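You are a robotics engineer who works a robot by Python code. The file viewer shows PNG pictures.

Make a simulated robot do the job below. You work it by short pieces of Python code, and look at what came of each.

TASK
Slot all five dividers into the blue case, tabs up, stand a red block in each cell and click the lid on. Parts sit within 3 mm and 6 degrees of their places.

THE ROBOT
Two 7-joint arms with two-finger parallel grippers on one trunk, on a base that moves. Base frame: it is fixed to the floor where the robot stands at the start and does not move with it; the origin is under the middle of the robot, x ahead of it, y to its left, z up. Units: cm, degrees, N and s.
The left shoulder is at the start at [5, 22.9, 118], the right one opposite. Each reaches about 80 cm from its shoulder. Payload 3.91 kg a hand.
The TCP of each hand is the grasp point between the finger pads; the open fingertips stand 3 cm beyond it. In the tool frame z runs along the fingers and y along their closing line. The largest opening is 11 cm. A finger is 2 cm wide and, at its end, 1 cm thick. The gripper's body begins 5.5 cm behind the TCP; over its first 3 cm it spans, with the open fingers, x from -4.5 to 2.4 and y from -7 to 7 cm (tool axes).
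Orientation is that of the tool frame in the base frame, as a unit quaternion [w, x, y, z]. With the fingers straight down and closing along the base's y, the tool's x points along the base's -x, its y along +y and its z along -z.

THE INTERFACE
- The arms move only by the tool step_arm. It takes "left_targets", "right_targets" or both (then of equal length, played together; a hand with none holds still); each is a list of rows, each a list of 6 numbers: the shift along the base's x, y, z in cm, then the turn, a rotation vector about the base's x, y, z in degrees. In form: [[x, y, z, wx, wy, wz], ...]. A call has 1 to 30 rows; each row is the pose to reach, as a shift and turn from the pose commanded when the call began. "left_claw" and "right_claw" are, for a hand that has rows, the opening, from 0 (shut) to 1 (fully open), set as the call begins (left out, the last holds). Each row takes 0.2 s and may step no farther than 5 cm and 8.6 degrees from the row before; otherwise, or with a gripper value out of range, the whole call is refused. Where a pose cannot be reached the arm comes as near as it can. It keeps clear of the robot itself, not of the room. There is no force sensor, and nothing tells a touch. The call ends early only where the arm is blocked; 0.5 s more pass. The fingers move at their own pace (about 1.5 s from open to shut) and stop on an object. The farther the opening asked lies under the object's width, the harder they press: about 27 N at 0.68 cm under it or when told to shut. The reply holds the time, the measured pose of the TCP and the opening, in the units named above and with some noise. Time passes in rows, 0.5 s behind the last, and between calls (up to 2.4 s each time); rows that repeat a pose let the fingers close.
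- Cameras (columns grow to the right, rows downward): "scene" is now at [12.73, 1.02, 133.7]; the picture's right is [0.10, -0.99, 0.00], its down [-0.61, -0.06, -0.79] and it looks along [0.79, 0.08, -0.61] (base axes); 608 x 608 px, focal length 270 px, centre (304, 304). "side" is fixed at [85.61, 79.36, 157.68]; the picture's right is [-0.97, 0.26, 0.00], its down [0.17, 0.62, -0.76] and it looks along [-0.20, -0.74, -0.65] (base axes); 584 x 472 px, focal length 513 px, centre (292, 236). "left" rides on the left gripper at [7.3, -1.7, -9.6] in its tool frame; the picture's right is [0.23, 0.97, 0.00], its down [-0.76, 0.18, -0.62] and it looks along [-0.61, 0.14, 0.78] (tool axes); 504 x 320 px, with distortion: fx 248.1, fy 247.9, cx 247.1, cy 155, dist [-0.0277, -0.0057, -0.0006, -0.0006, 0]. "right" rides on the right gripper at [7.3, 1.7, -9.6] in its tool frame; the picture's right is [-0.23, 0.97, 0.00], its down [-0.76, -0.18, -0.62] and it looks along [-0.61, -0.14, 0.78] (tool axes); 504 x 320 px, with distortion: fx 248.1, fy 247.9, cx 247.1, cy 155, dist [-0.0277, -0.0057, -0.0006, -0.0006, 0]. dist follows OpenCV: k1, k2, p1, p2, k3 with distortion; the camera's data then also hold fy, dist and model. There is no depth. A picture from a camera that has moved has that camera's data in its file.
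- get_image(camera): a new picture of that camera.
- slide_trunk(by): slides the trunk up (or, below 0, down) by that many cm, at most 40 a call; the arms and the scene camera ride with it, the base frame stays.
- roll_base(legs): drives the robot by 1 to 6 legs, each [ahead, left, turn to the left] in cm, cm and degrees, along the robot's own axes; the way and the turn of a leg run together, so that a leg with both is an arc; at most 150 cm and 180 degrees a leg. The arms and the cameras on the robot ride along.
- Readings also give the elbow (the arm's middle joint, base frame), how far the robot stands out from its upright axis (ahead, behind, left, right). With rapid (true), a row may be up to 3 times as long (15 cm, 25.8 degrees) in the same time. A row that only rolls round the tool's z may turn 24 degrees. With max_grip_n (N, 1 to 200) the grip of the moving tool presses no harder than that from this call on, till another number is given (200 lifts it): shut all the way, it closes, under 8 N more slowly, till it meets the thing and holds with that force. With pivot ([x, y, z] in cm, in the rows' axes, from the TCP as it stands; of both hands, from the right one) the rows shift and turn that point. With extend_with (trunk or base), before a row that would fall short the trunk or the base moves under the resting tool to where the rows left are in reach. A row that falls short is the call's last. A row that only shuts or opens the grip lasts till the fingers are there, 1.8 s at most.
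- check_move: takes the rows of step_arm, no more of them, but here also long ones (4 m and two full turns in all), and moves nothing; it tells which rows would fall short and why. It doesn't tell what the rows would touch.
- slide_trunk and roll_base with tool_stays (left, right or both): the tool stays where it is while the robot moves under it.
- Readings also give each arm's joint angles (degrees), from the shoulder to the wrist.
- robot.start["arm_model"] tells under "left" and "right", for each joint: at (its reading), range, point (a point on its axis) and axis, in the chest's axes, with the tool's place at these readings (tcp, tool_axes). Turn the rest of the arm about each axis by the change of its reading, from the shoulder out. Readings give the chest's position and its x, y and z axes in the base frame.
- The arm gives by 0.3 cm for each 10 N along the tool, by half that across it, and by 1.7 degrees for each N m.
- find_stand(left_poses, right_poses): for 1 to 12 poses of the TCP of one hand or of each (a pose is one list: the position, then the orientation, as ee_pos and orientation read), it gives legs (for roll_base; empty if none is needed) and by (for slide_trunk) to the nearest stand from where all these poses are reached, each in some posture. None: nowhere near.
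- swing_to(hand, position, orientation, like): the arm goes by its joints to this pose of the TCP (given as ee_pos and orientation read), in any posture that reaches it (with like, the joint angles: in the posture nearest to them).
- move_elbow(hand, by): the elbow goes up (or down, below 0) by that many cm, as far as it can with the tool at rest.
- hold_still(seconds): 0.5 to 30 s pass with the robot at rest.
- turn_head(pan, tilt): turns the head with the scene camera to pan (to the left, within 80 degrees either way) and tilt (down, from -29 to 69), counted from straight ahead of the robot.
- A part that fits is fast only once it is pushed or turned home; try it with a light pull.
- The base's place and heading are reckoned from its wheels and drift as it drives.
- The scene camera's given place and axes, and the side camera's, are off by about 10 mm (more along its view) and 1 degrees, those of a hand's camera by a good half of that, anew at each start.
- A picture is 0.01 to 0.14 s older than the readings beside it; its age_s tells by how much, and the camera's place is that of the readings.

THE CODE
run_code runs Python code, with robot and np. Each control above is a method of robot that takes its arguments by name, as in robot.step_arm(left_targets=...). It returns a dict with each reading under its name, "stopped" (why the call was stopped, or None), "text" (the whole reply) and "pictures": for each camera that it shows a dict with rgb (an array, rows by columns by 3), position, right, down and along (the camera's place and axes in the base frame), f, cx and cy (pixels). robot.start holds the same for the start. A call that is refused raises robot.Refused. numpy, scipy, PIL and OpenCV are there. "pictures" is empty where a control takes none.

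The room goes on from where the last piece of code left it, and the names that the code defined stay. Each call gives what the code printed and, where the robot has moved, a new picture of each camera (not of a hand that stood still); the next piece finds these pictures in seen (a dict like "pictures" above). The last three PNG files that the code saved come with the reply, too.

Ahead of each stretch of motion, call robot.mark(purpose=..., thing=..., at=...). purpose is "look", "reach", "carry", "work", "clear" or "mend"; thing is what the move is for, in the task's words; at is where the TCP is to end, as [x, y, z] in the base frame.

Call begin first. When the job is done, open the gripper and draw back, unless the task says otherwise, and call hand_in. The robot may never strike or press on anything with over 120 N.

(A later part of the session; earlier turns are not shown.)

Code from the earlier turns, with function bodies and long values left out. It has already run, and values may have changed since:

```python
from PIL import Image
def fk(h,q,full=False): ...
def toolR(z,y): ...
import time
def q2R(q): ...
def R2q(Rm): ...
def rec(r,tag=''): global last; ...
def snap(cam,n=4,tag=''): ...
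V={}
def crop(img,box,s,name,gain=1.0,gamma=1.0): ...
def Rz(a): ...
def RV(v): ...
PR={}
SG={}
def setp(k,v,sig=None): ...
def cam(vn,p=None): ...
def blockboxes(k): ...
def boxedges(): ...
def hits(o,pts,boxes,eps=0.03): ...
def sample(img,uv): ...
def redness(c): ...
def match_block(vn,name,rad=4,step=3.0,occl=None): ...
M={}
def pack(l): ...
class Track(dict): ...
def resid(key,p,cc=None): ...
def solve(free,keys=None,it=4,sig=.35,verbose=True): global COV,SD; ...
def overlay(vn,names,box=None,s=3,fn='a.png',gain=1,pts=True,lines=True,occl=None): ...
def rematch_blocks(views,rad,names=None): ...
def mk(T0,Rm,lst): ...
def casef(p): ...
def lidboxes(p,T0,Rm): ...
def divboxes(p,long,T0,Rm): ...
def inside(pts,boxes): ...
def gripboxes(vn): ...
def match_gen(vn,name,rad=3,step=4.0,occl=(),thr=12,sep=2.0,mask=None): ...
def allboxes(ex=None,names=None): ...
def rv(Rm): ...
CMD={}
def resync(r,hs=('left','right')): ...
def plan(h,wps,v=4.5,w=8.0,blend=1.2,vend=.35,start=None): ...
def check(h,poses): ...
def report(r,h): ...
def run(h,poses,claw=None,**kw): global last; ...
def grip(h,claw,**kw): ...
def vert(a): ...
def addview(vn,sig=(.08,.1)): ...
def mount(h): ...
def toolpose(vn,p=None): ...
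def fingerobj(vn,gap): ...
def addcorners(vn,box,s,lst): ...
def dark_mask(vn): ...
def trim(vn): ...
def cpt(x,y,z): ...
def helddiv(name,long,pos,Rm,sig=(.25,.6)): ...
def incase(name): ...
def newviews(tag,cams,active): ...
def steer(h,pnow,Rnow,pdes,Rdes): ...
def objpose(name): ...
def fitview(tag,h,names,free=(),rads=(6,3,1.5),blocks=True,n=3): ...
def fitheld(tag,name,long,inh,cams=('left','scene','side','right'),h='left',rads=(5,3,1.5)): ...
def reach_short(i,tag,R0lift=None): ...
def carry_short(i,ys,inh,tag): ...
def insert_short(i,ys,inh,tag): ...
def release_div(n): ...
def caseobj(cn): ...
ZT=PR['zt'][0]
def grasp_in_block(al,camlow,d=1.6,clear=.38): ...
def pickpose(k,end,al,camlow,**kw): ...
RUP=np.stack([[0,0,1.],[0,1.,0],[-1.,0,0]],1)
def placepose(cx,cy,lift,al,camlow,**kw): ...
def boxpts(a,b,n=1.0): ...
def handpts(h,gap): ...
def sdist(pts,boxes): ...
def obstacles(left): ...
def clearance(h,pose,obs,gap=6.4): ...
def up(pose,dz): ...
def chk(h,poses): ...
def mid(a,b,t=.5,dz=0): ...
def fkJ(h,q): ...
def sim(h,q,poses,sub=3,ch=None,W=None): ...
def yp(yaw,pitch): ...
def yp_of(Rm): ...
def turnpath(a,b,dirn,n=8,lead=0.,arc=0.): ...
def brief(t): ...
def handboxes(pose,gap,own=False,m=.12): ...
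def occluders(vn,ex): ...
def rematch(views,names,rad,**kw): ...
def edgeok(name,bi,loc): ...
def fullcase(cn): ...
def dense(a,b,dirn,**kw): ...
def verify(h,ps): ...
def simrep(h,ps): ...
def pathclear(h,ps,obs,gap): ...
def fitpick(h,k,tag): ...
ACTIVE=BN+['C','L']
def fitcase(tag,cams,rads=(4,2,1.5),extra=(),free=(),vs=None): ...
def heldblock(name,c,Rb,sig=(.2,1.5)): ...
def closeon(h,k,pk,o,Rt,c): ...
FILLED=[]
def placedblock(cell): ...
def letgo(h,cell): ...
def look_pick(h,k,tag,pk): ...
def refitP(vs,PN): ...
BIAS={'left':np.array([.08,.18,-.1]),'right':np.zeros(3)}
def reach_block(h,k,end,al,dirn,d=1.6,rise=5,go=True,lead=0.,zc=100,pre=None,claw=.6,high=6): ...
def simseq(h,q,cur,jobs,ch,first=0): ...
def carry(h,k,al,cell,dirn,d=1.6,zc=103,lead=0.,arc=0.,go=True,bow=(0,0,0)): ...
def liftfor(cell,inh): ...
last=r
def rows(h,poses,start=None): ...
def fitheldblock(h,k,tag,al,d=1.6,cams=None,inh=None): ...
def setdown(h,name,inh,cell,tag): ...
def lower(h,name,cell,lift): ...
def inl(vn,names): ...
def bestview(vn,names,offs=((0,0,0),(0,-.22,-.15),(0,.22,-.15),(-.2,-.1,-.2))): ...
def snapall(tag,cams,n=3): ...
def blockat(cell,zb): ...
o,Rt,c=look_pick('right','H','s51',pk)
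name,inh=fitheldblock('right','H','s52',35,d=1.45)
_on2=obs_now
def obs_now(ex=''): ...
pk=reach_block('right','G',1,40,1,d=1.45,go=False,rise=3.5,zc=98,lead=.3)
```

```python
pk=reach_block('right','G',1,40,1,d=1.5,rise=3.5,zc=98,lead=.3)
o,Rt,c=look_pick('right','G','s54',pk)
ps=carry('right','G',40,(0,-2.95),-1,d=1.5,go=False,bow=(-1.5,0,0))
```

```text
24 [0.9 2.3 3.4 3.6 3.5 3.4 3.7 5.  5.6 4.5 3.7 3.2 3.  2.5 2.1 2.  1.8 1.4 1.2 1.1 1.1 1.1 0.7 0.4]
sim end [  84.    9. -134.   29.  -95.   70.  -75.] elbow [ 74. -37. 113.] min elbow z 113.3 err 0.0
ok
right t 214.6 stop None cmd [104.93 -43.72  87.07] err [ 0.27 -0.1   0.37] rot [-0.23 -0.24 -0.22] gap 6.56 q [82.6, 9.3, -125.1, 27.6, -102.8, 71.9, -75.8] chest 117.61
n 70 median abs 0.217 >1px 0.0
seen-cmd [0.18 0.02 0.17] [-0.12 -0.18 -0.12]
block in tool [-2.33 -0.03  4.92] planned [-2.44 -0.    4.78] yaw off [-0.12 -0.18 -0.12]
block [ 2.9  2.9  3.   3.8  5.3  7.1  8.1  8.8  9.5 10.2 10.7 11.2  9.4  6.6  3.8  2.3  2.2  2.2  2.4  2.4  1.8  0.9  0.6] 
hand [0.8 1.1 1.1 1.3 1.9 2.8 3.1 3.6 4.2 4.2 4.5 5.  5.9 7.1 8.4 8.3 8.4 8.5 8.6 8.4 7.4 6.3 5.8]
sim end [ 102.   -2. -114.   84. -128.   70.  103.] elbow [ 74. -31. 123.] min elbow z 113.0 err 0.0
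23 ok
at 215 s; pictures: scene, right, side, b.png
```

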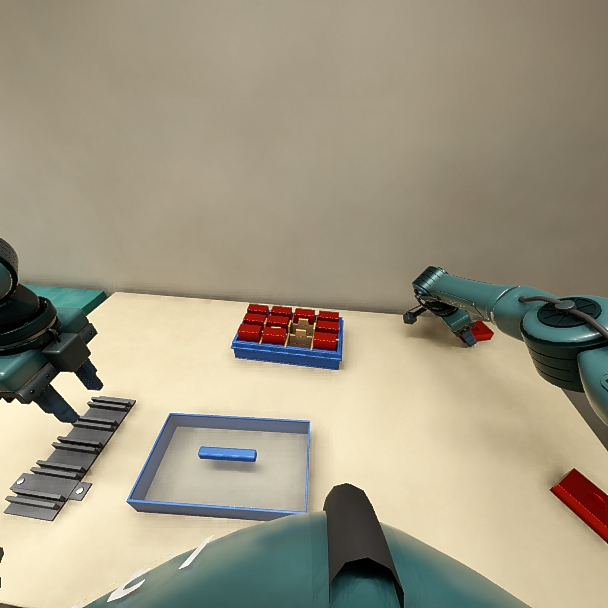

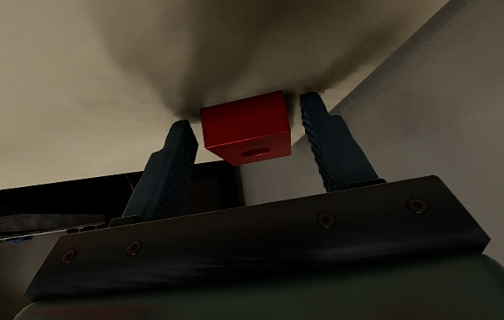

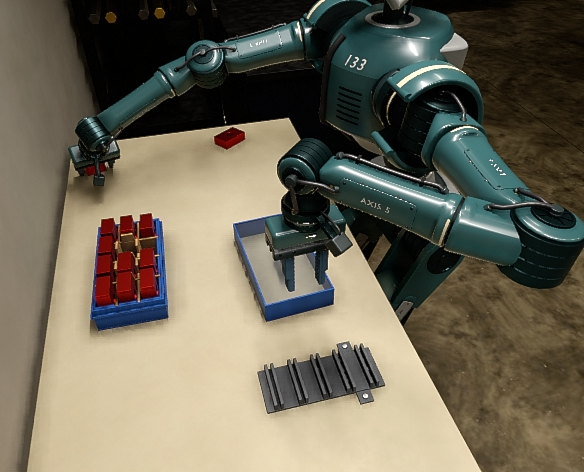

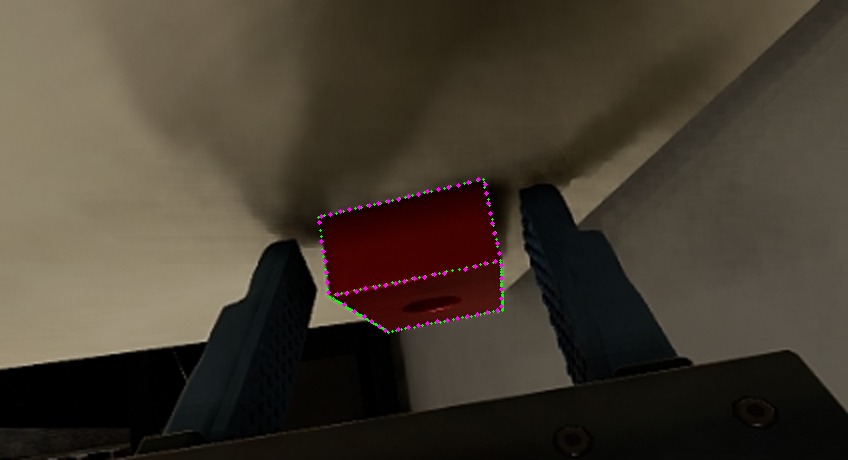

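```python
closeon('right','G',pk,o,Rt,c)
carry('right','G',40,(0,-2.95),-1,d=1.5,bow=(-1.5,0,0))
name,inh=fitheldblock('right','G','s55',40,d=1.5);print(PR['v_s55_right'])
```

```text
right t 215.5 stop None cmd [104.9  -43.73  86.91] err [0.24 0.05 0.25] rot [-0.24 -0.14 -0.42] gap 4.98 q [82.3, 9.0, -125.1, 27.1, -102.8, 71.9, -75.8] chest 117.61
block [ 3.   3.   3.   3.8  5.3  7.1  8.1  8.9  9.6 10.2 10.7 11.2  9.4  6.7  3.9  2.3  2.2  2.2  2.4  2.4  1.8  0.9  0.6] 
hand [0.7 1.1 1.1 1.4 1.9 2.8 3.2 3.6 4.3 4.2 4.5 5.  5.9 7.1 8.4 8.3 8.4 8.5 8.6 8.4 7.4 6.3 5.8]
sim end [ 102.   -2. -114.   84. -128.   70.  103.] elbow [ 74. -31. 123.] min elbow z 112.9 err 0.0
23 ok
right t 220.4 stop None cmd [ 95.21  -4.41 100.17] err [ 0.11 -0.04  0.14] rot [ 0.1   0.05 -0.02] gap 4.98 q [102.4, -1.8, -114.0, 83.9, -127.7, 70.0, 102.8] chest 117.7
elbow [74.2, -31.08, 123.46]
n 903 median abs 0.222 >1px 0.064
case [97.39 -1.51 -1.83] [0.01 0.02 0.05]
seen-cmd [-0.14 -0.06 -0.08] [-0.08  0.07  0.08]
block bottom in case [-0.12 -3.03  7.43] rot [-0.18 -0.13  0.1 ] sd [0.02 0.03 0.05 0.66 0.15 0.29] in hand [-2.58 -0.02  4.93] nominal [-2.44  0.    4.78]
[-0.02 -0.18 -0.12 -0.07  0.01  0.04]
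at 220 s; pictures: scene, right, side, a.png
```

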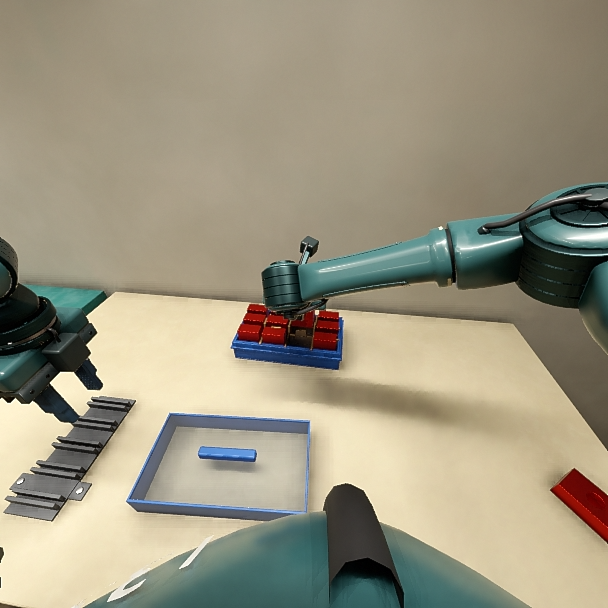

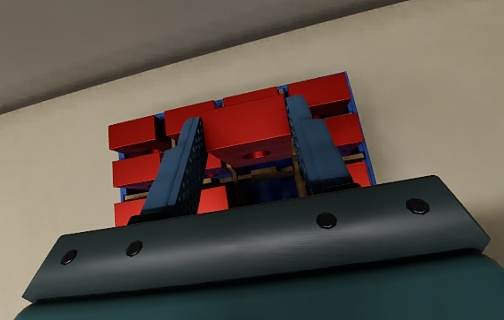

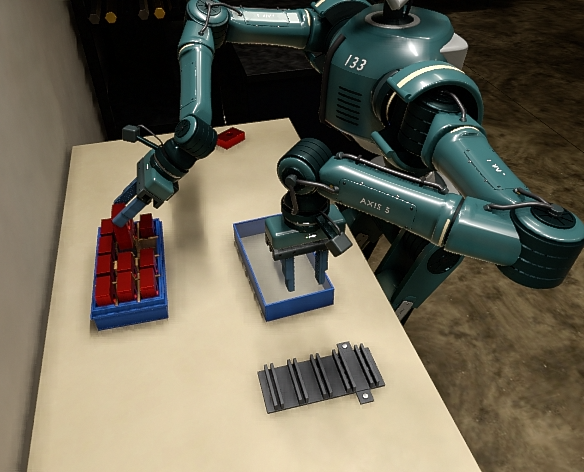

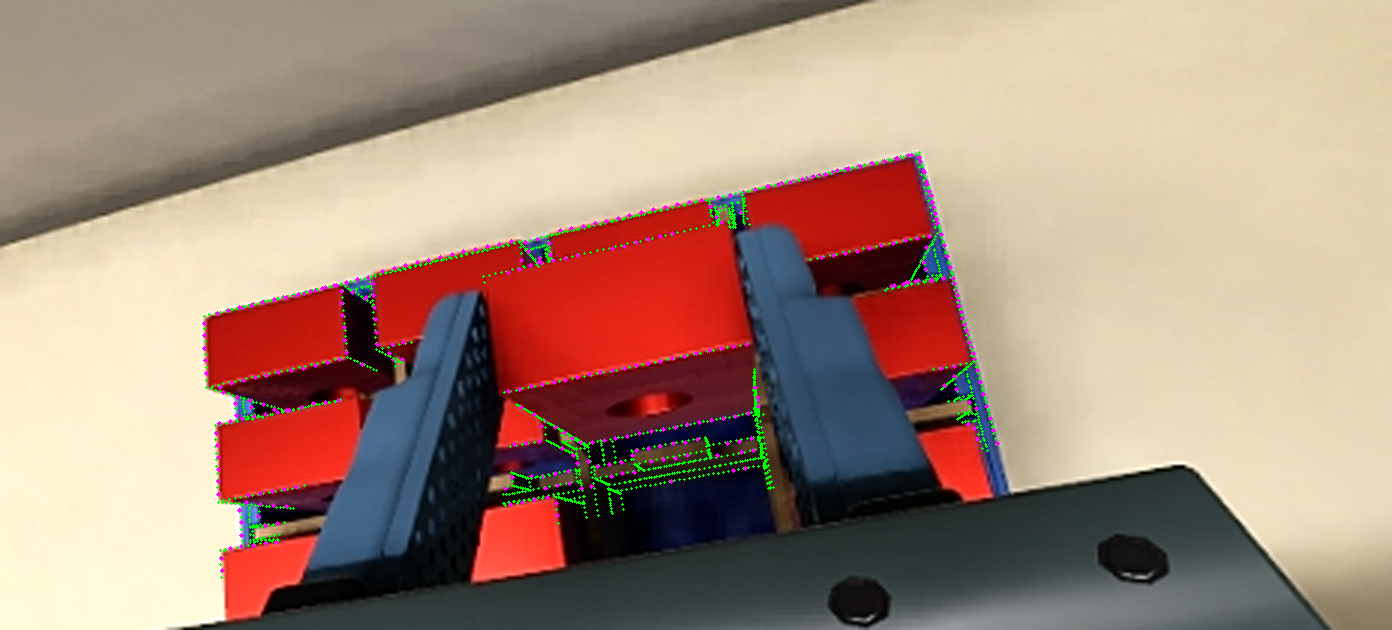

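```python
setdown('right',name,inh,(0,-2.95),'s56');print(PR['v_s56_right'])
BIAS['right']=np.array([0.03,-.05,.05])
pk=reach_block('right','K',1,35,1,d=1.45,go=False,rise=3.5,zc=98)
```

```text
finger over bottom 6.19 level 8.17
right t 222.1 stop None cmd [95.32 -4.36 94.71] err [0.16 0.07 0.08] rot [-0.08 -0.07  0.08] gap 4.98 q [97.4, -3.9, -118.4, 80.7, -132.0, 67.0, 106.7] chest 117.29
right t 222.9 stop None cmd [95.32 -4.36 94.71] err [ 0.22 -0.    0.17] rot [-0.14 -0.07 -0.33] gap 6.57 q [97.4, -4.1, -118.3, 80.6, -131.9, 67.4, 106.9] chest 117.3
n 1095 median abs 0.264 >1px 0.058
case [97.39 -1.51 -1.86] [0.01 0.02 0.06]
P10 (0, -2.95) off [ 0.21 -0.09 -0.45 -0.07] [0.01 0.01 0.25 0.04]
seen-cmd [-0.02 -0.13 -0.05] [-0.2  -0.01 -0.23]
[-0.08 -0.15 -0.18 -0.07  0.08  0.09]
18 [ 0.9  2.3  3.5  3.5  3.6  4.8  8.  11.1 11.2 11.1 10.7  9.7  8.1  6.   3.7  1.7  0.7  0.3]
sim end [ 101.   55. -133.  102.  -85.   90.    8.] elbow [ 63. -59. 120.] min elbow z 119.5 err 0.0
ok
at 223 s; pictures: scene, right, side, c.png
```

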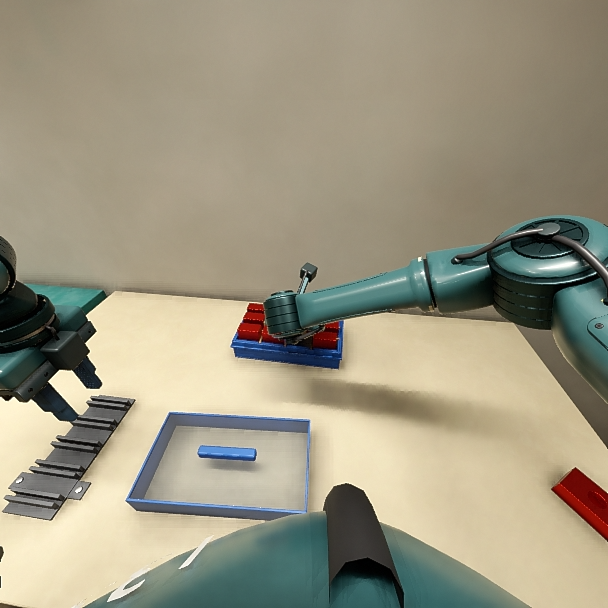

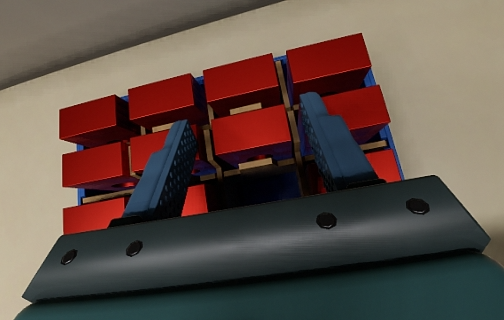

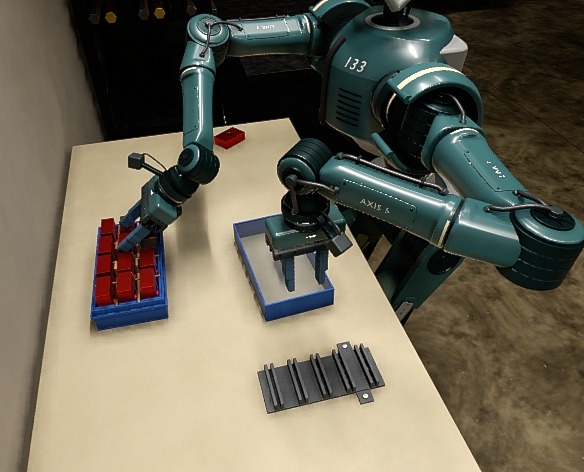

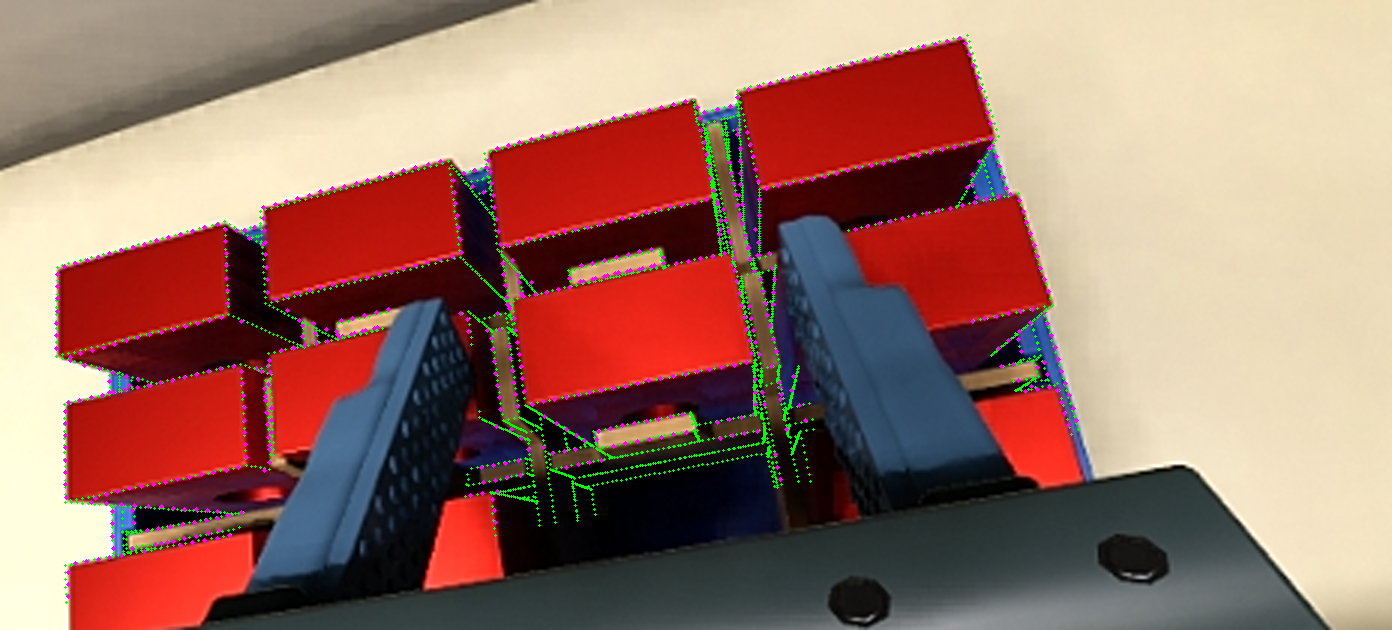

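```python
def blockat(cell,zb): return cpt(cell[0]-.1,cell[1]+.02,zb+3.75),Rz(PR['C'][2])@RUP
BIAS['right']=np.array([0.03,-.05,0.02])
pk=reach_block('right','K',1,35,1,d=1.45,rise=3.5,zc=98)
o,Rt,c=look_pick('right','K','s57',pk)
ps=carry('right','K',35,(-3.9,-2.95),-1,d=1.45,go=False)
```

```text
18 [ 0.9  2.3  3.5  3.5  3.6  4.8  8.  11.1 11.2 11.1 10.7  9.7  8.1  6.   3.7  1.7  0.7  0.4]
sim end [ 101.   55. -133.  102.  -85.   91.    8.] elbow [ 63. -59. 120.] min elbow z 119.5 err 0.0
ok
right t 227.0 stop None cmd [ 72.83 -48.79  87.14] err [0.27 0.08 0.32] rot [-0.23 -0.18  0.03] gap 6.57 q [96.3, 56.4, -126.6, 100.9, -87.2, 93.2, 8.5] chest 117.77
n 72 median abs 0.13 >1px 0.0
seen-cmd [ 0.23 -0.08  0.18] [-0.2  -0.12 -0.06]
block in tool [-2.74 -0.15  4.78] planned [-2.71 -0.    4.56] yaw off [-0.2  -0.12 -0.06]
block [38.5 38.5 38.3 36.8 33.5 29.8 26.1 22.2 18.5 15.  11.3  7.6  4.5  2.6  2.4  1.6  0.8  0.7] 
hand [ 0.8  2.7  6.2  9.7 12.3 14.5 15.8 16.2 16.2 14.9 12.  10.2  9.2  8.7  8.5  7.6  6.4  6. ]
sim end [ 102.   -2. -115.   94. -135.   78.  113.] elbow [ 74. -31. 124.] min elbow z 118.7 err 0.0
18 ok
at 227 s; pictures: scene, right, side, b.png
```

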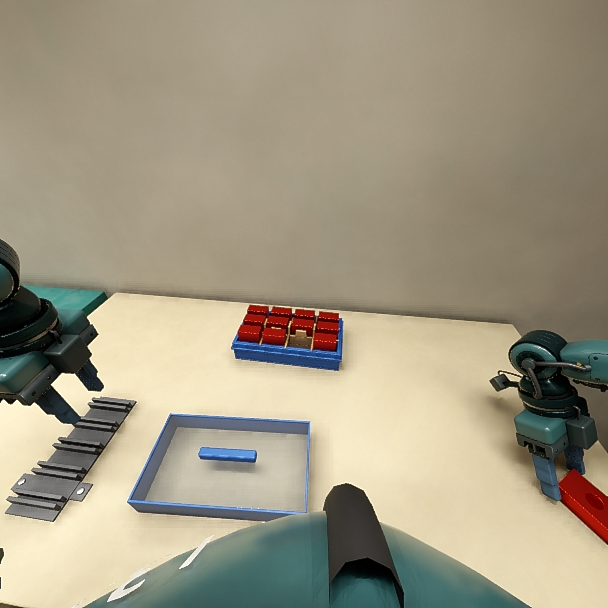

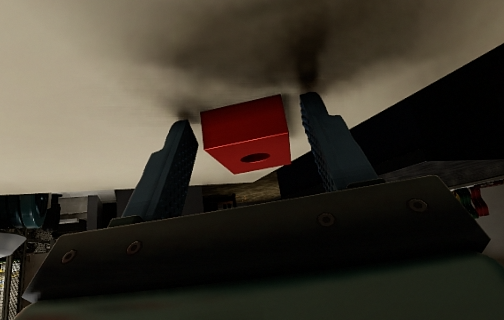

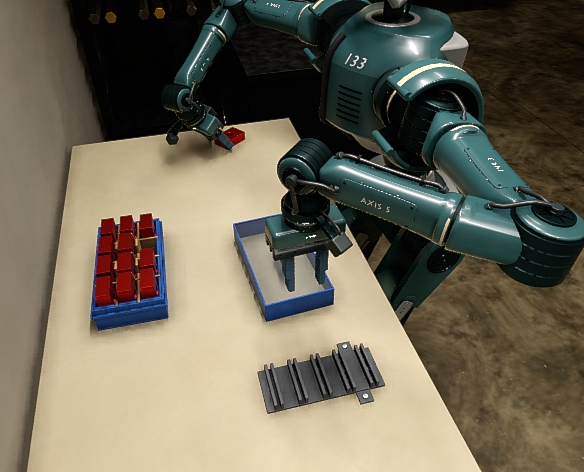

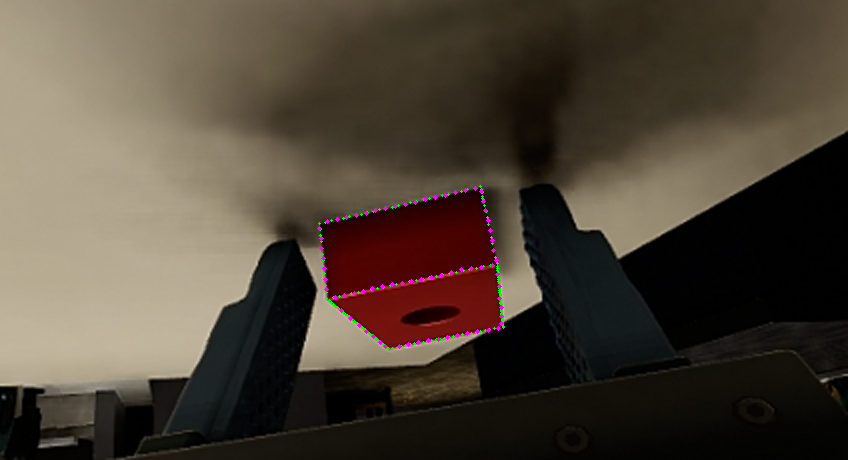

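```python
closeon('right','K',pk,o,Rt,c)
carry('right','K',35,(-3.9,-2.95),-1,d=1.45)
name,inh=fitheldblock('right','K','s58',35,d=1.45);print(PR['v_s58_right'])
```

```text
right t 227.9 stop None cmd [ 72.62 -48.75  86.99] err [0.22 0.1  0.41] rot [-0.3  -0.2   0.17] gap 4.95 q [96.3, 56.6, -126.6, 101.5, -87.4, 93.2, 8.8] chest 117.78
block [38.5 38.5 38.3 36.9 33.6 30.  26.3 22.4 18.6 15.1 11.4  7.7  4.6  2.6  2.4  1.6  0.8  0.7] 
hand [ 0.7  2.6  6.1  9.6 12.2 14.4 15.8 16.2 16.2 15.  12.  10.2  9.2  8.7  8.5  7.6  6.4  6. ]
sim end [ 102.   -2. -115.   94. -135.   78.  113.] elbow [ 74. -31. 124.] min elbow z 118.7 err 0.0
18 ok
right t 231.8 stop None cmd [ 91.22  -4.26 100.06] err [0.13 0.29 0.17] rot [-0.12  0.23 -0.14] gap 4.95 q [103.5, -2.9, -115.2, 93.0, -133.3, 77.1, 112.6] chest 117.68
elbow [73.94, -30.7, 123.96]
n 946 median abs 0.237 >1px 0.048
case [97.39 -1.51 -1.83] [0.01 0.02 0.05]
seen-cmd [-0.1   0.17  0.02] [-0.28  0.41 -0.15]
block bottom in case [-3.97 -2.74  7.68] rot [ 0.42  0.3  -0.07] sd [0.02 0.03 0.04 0.44 0.15 0.28] in hand [-2.7  -0.05  4.66] nominal [-2.71  0.    4.56]
[-0.13 -0.13 -0.25 -0.18  0.07  0.06]
at 232 s; pictures: scene, right, side, a.png
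```

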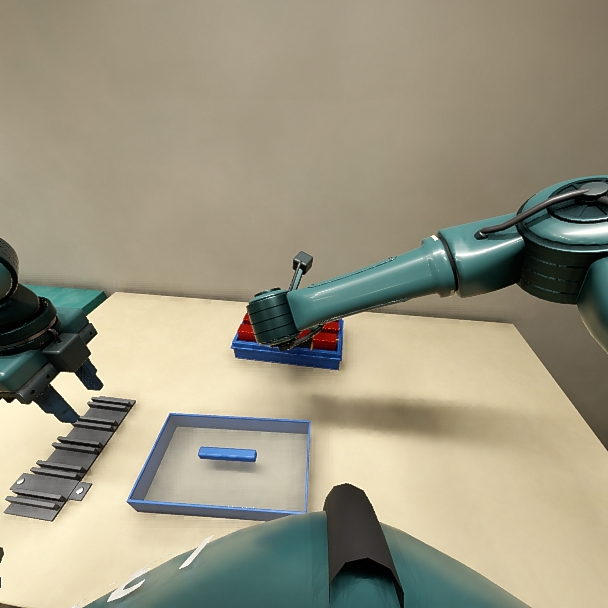

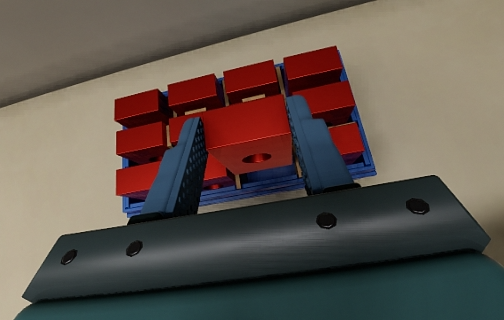

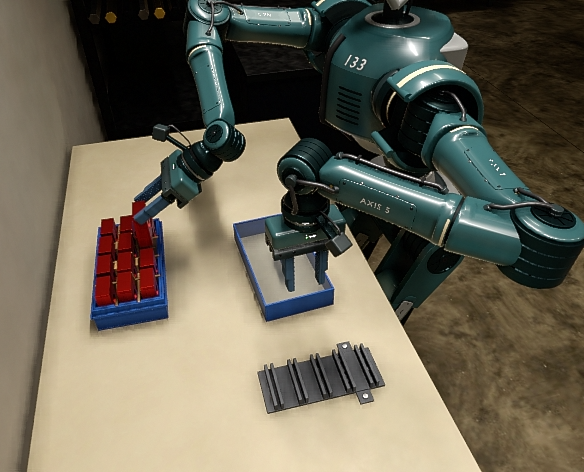

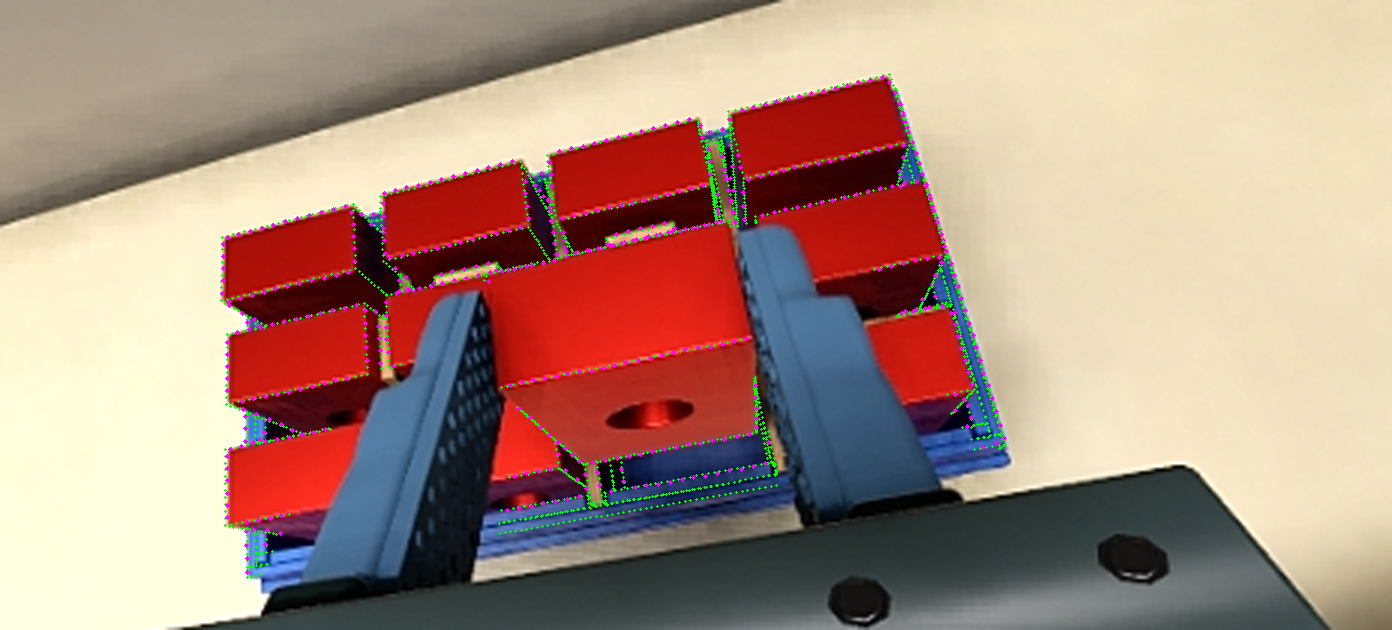

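```python
def blockat(cell,zb): return cpt(cell[0]-.07,cell[1]+.06,zb+3.75),Rz(PR['C'][2])@RUP
setdown('right',name,inh,(-3.9,-2.95),'s59');print(PR['v_s59_right'])
```

```text
finger over bottom 6.09 level 8.17
right t 233.7 stop None cmd [91.17 -4.35 94.45] err [0.25 0.01 0.05] rot [-0.1   0.27 -0.16] gap 4.95 q [97.9, -5.1, -120.7, 90.1, -138.8, 75.2, 117.2] chest 117.31
right t 234.2 stop None cmd [91.17 -4.35 94.45] err [0.12 0.02 0.1 ] rot [-0.1   0.27 -0.16] gap 6.56 q [98.0, -5.1, -120.6, 90.3, -138.7, 75.4, 117.2] chest 117.32
n 1312 median abs 0.277 >1px 0.084
case [97.39 -1.51 -1.88] [0.01 0.02 0.06]
P11 (-3.9, -2.95) off [-0.05 -0.11 -0.03  0.12] [0.02 0.01 0.26 0.04]
seen-cmd [-0.01 -0.04 -0.12] [-0.18  0.31 -0.19]
[ 0.06 -0.18 -0.14 -0.13  0.08  0.05]
at 234 s; pictures: scene, right, side, c.png
```

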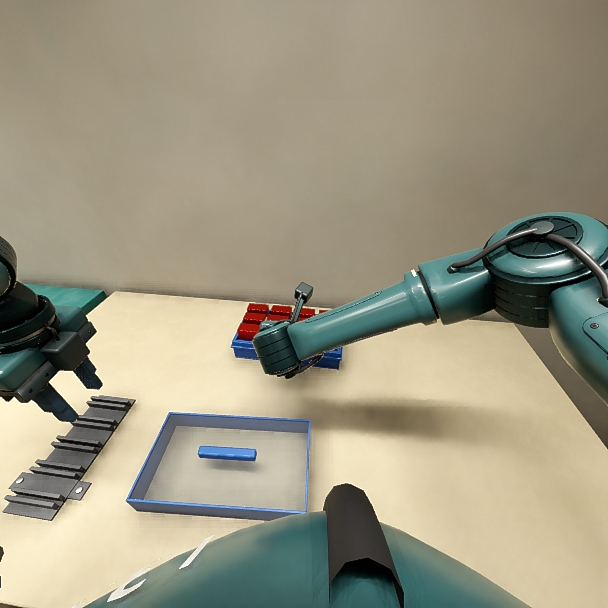

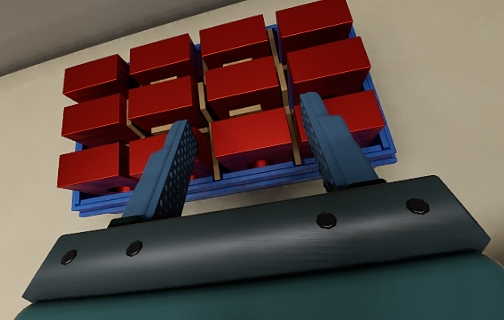

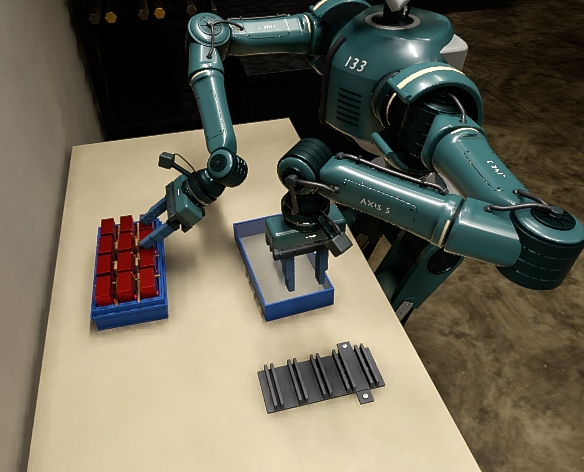

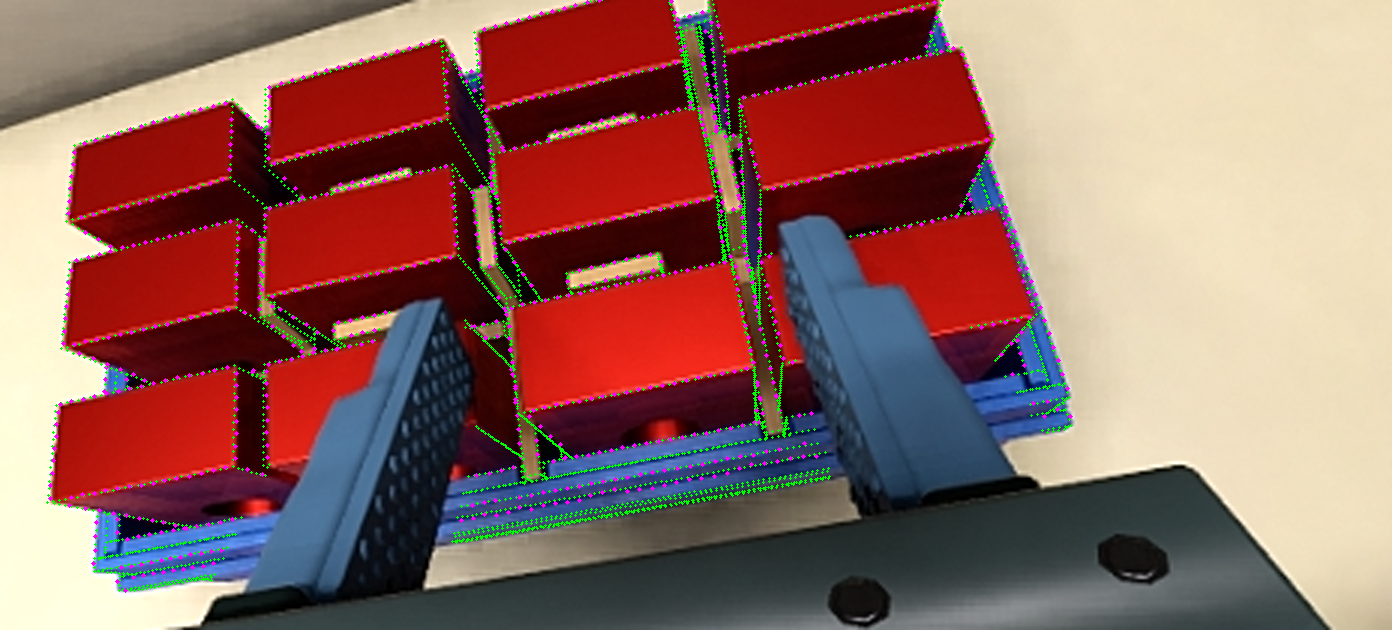

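```python
PN=[a for a in ACTIVE if a[0]=='P']
for n_,c_ in zip(PN,FILLED): PR[n_][3]=0;SG[n_]=(np.array([.4,.4,2,.04]),np.r_[c_,0,0])
vs=['s33_left','s36_left','s44_right','s46_right','s47_right','s50_right','s55_right','s56_right','s58_right','s59_right']
t=time.time()
for v in vs:
    act=[a for a in V[v]['active'] if a[0]=='P' or a=='C'];rematch([v],act,1.5,step=4)
keys=[k for k in M if k[0] in vs and (k[1]=='C' or k[1][0]=='P')]
SG['C']=(np.array([.05,.05,.1]),PR['C'].copy())
for k in('left','right'): setp('e_'+k+'P',[0],[.3])
solve(PN+['C','cl','bd','m_right','e_leftP','e_rightP']+['v_'+v for v in vs],keys,sig=.3,it=3)
print(time.time()-t)
for n_,c_ in zip(PN,FILLED):
    d=PR[n_]-[*c_,0,0];print(n_,c_,d,'dist mm',round(10*np.hypot(d[0],d[1]),1),SD[n_])
for k in['C','cl','bd','m_right','e_leftP','e_rightP']: print(k,PR[k],SD[k])
overlay('s33_left',['C'],(120,90,330,215),7,'a.png',occl=occluders('s33_left',None))
crop(V['s33_left']['rgb'],(120,90,330,215),7,'b.png')
crop(V['s37_left']['rgb'],(150,60,330,215),7,'c.png')
```

```text
n 6536 median abs 0.161 >1px 0.025
34.931034326553345
P0 (3.9, 8.85) [ 0.03  0.14 -0.01  0.  ] dist mm 1.4 [0.01 0.01 0.12 0.01]
P1 (0, 8.85) [ 0.17 -0.13 -0.38 -0.  ] dist mm 2.2 [0.01 0.01 0.1  0.01]
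P2 (3.9, -2.95) [ 0.1  -0.01 -0.19  0.  ] dist mm 1.0 [0.01 0.   0.1  0.01]
P3 (-3.9, 8.85) [ 0.08 -0.13  0.02 -0.02] dist mm 1.5 [0.01 0.01 0.1  0.01]
P4 (-3.9, 2.95) [-0.05 -0.01  0.53 -0.01] dist mm 0.5 [0.01 0.01 0.12 0.02]
P5 (3.9, 2.95) [ 0.16 -0.02 -0.18  0.  ] dist mm 1.6 [0.01 0.01 0.13 0.02]
P6 (0, 2.95) [ 0.22  0.06 -0.99  0.01] dist mm 2.3 [0.01 0.01 0.12 0.02]
P7 (-3.9, -8.85) [-0.05  0.22 -0.21 -0.01] dist mm 2.2 [0.01 0.01 0.14 0.02]
P8 (0, -8.85) [ 0.1  -0.13 -0.06 -0.  ] dist mm 1.6 [0.01 0.01 0.14 0.02]
P9 (3.9, -8.85) [-0.02 -0.03 -0.41  0.01] dist mm 0.4 [0.01 0.01 0.16 0.02]
P10 (0, -2.95) [ 0.22 -0.1  -0.6  -0.  ] dist mm 2.4 [0.01 0.01 0.18 0.02]
P11 (-3.9, -2.95) [ 0.02 -0.12 -0.09  0.02] dist mm 1.2 [0.02 0.01 0.25 0.03]
C [97.45 -1.5  -1.81] [0.04 0.04 0.06]
cl [0.45 3.6  3.78] [0.01 0.5  0.02]
bd [7.32 4.98 2.47] [0.03 0.01 0.  ]
m_right [ 0.26  0.1  -0.19  0.15  0.07  0.5 ] [0.06 0.07 0.05 0.05 0.05 0.07]
e_leftP [0.1] [0.04]
e_rightP [0.03] [0.03]
at 234 s; pictures: a.png, b.png, c.png
```

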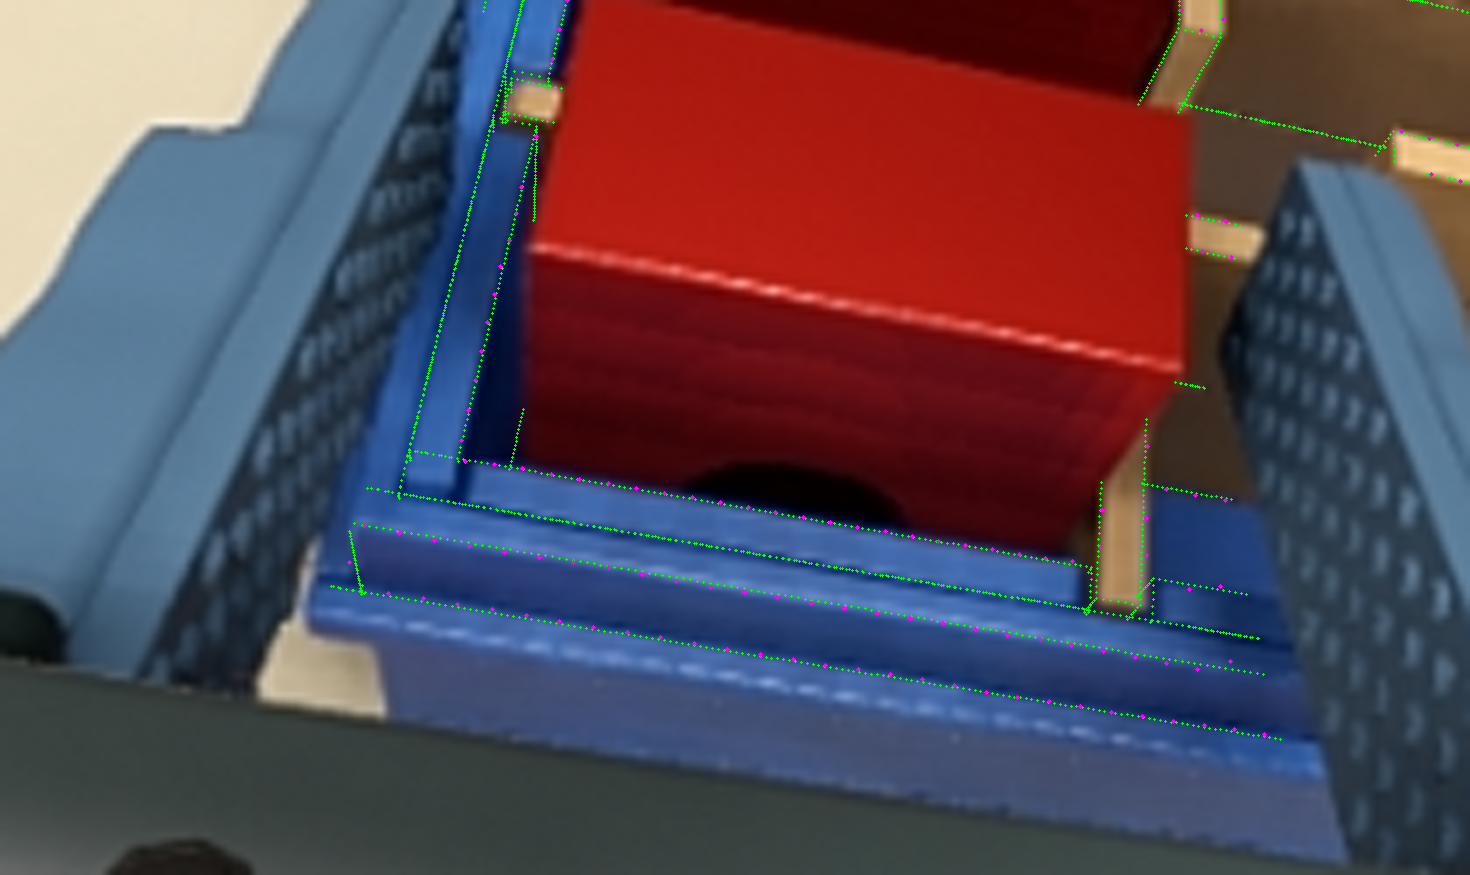

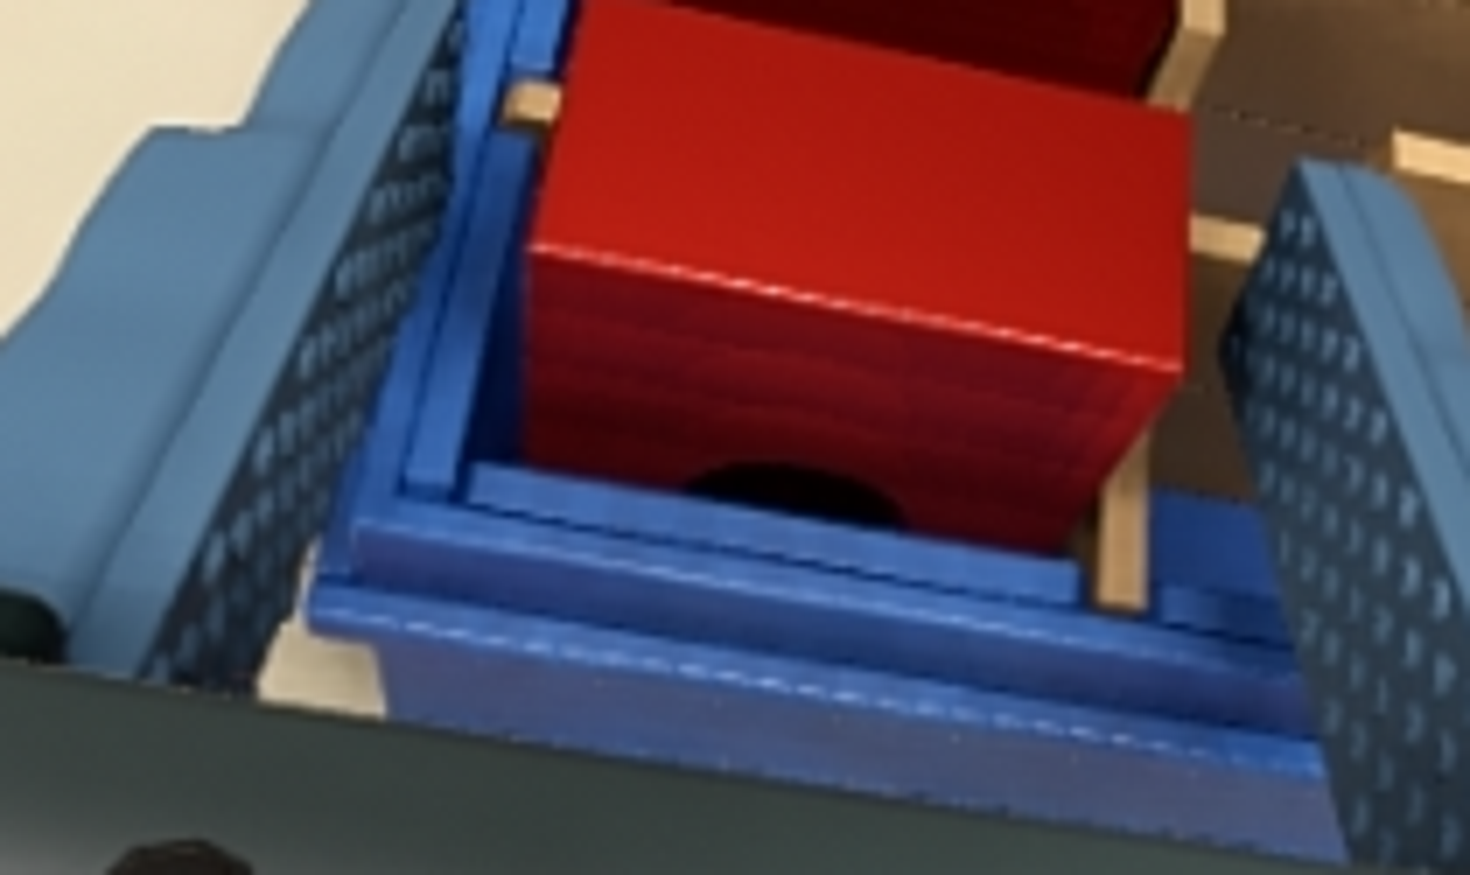

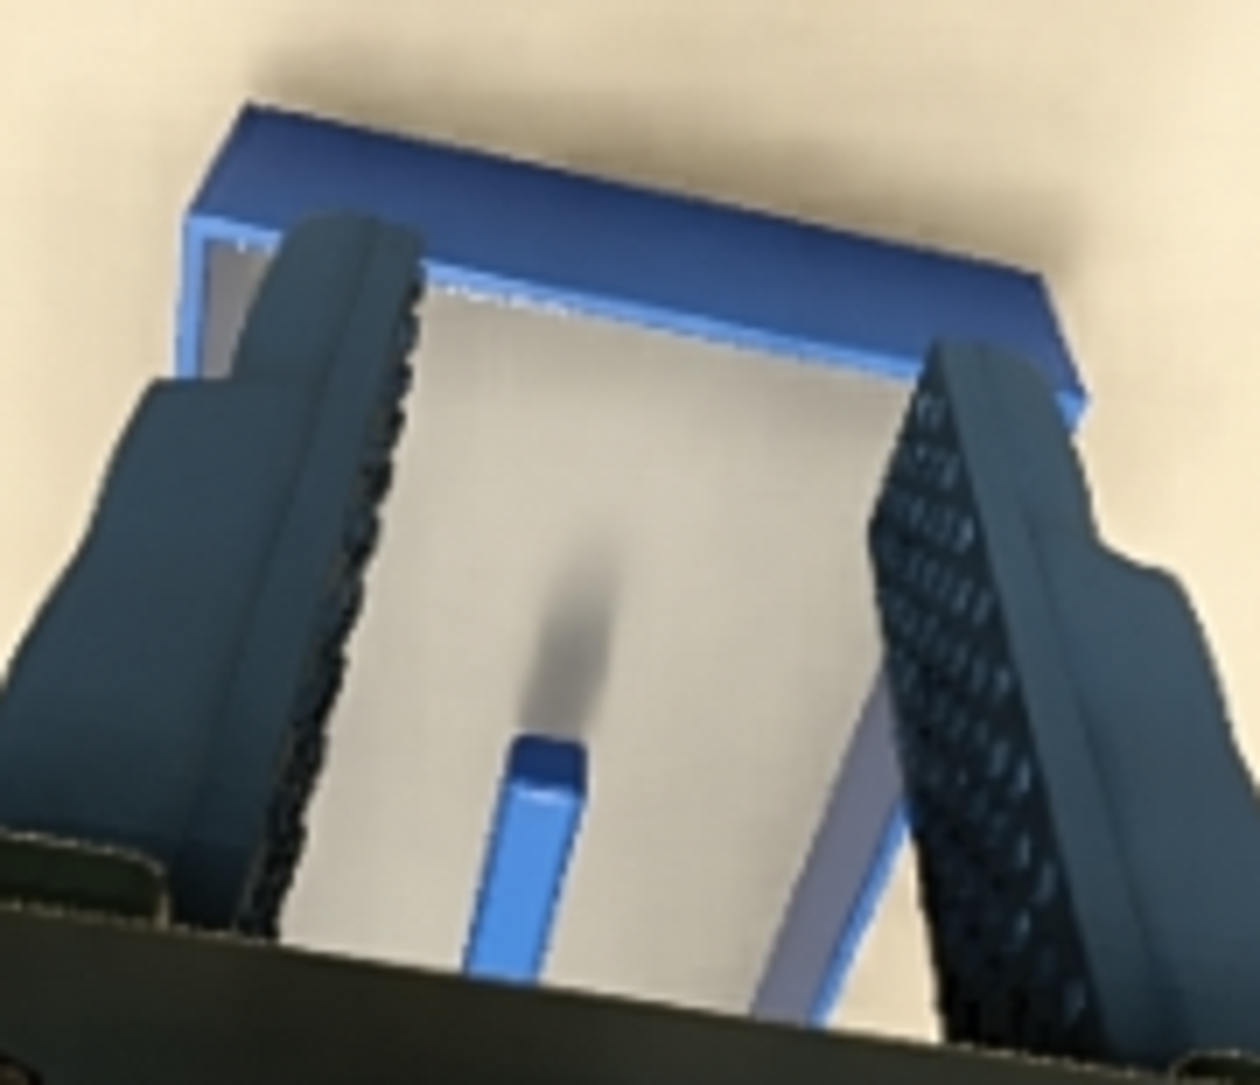

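```python
PR['cl'][:]=[.43,3.45,3.8]
lv=['s37_left','s38_left','s1_left','s2_left','s1_scene','s1_side','s38_scene','s37_scene']
rematch(lv,['L'],1.5,step=3,sep=1.5);solve(['L','ld','lh'],[(v,'L') for v in lv],sig=.3,it=3)
for k in('L','ld','lh'): print(k,PR[k],SD[k])
def run2(pl,pr,cl=None,cr=None):
    global last
    n=max(len(pl),len(pr));pl=pl+[pl[-1]]*(n-len(pl));pr=pr+[pr[-1]]*(n-len(pr));a=dict(left_targets=rows('left',pl),right_targets=rows('right',pr))
    t=robot.check_move(**a)['text'];print(t);assert 'every row' in t
    if cl is not None: a['left_claw']=cl
    if cr is not None: a['right_claw']=cr
    r=robot.step_arm(**a);last=r;CMD['left']=pl[-1];CMD['right']=pr[-1];report(r,'left');report(r,'right');return r
cur=CMD['right'];obsv=(np.array([87,-29,104.]),yp(-181.8+55,-50))
pr=plan('right',[(*up(cur,2.5),2.5),up(cur,4)]+turnpath(up(cur,4),obsv,1,n=4))
gl=(np.r_[PR['L'][:2],ZT+PR['ld'][2]+3.35],vert(-90+PR['L'][2]));cl_=CMD['left']
pl=plan('left',[((cl_[0]+gl[0])/2+[0,0,3.5],gl[1],3),(*up(gl,4),3),(*gl,1.5)])
OTHER=[];print(len(pl),len(pr),pathclear('right',pr,obs_now(),11));simrep('right',pr);simrep('left',pl)
n=max(len(pl),len(pr));PL=pl+[pl[-1]]*(n-len(pl));PRr=pr+[pr[-1]]*(n-len(pr))
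print([round(float(pathclear('right',[b],handboxes(a,4),11)[0]),1) for a,b in zip(PL,PRr)])
```

```text
n 1562 median abs 0.152 >1px 0.01
L [67.9   3.82  3.22] [0.   0.   0.02]
ld [ 6.78 12.71  4.42  0.26] [0.   0.01 0.01 0.  ]
lh [0.62 4.39 1.42] [0.01 0.02 0.02]
12 11 [ 0.9  2.4  4.2  5.5  6.5  7.7  9.1 11.5 14.6 16.7 17.5]
sim end [ 151.   43. -147.  123. -147.  -10.   74.] elbow [ 57. -55. 137.] min elbow z 120.9 err 25.37
sim end [  87.   48. -103.  136.   78.  -81.    2.] elbow [ 66.  33. 116.] min elbow z 115.7 err 0.0
[8.6, 10.1, 11.9, 13.2, 13.9, 14.7, 15.4, 16.2, 16.9, 17.4, 17.6, 17.6]
at 234 s; pictures: none, as the robot has not moved
```

```python
import inspect
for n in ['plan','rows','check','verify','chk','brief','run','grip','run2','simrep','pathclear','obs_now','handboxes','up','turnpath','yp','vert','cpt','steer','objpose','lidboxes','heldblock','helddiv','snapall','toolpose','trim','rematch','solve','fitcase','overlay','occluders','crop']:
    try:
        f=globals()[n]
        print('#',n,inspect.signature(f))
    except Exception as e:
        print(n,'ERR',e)
print({h:(CMD[h][0].round(2),rv(CMD[h][1]).round(1)) for h in CMD})
print(ACTIVE, {k:np.round(v,2) for k,v in PR.items() if k in ('C','L')})
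print(last['text'] if 'text' in last else last.keys())
```

```text
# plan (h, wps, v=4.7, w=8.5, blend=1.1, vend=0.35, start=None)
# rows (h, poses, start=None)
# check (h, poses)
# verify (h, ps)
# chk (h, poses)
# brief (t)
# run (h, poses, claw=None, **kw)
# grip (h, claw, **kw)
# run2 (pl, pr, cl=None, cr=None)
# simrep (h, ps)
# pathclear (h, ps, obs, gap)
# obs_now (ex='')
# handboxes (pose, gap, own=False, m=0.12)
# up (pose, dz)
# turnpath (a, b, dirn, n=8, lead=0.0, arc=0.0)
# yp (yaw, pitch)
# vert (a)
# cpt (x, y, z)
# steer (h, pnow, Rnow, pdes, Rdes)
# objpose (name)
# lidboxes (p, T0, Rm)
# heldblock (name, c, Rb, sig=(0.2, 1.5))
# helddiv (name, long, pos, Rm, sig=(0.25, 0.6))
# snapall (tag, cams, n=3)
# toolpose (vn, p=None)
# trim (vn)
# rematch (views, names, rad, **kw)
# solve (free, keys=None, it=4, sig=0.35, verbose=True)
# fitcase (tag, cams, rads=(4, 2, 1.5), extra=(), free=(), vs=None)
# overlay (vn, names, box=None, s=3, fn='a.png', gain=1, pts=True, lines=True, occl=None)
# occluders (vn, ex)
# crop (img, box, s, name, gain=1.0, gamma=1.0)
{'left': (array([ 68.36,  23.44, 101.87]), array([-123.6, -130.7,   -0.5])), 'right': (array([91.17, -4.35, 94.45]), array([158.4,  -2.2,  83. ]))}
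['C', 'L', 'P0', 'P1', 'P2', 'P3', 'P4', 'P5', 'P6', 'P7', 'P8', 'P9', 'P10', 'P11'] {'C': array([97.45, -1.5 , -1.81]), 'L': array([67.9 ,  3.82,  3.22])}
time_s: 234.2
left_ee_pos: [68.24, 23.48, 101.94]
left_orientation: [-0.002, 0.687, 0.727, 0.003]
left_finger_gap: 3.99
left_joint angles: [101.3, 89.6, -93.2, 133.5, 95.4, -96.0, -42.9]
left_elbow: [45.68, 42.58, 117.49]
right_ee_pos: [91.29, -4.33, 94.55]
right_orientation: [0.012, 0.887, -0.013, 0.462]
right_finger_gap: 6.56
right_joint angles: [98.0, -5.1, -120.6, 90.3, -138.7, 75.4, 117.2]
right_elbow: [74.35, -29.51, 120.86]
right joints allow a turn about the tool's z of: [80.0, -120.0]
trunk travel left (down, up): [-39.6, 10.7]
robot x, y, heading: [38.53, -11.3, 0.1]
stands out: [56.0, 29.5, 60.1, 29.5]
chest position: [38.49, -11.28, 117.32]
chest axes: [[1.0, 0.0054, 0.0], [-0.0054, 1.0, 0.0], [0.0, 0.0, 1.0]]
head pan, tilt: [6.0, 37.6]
at 234 s; pictures: none, as the robot has not moved
```

```python
print({k:np.round(v,2) for k,v in PR.items() if k in ('C','L')}, ld, ZT)
print(gl, len(pl))
for k,(p,R_) in enumerate(pl): print(k,p.round(2),rv(R_).round(1))
import dis
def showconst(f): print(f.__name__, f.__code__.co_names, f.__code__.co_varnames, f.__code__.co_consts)
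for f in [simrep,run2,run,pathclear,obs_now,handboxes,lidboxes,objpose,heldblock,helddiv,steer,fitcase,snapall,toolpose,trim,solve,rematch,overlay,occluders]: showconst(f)
from PIL import Image
for c in ['scene','side']:
    pic=robot.get_image(camera=c)['pictures'][c]
    Image.fromarray(pic['rgb']).resize((pic['rgb'].shape[1]*2,pic['rgb'].shape[0]*2),Image.LANCZOS).save(c+'.png')
```

```text
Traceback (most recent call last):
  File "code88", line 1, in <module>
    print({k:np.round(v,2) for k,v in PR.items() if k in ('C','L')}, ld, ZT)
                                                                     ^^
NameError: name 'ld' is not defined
at 234 s; pictures: none, as the robot has not moved
```

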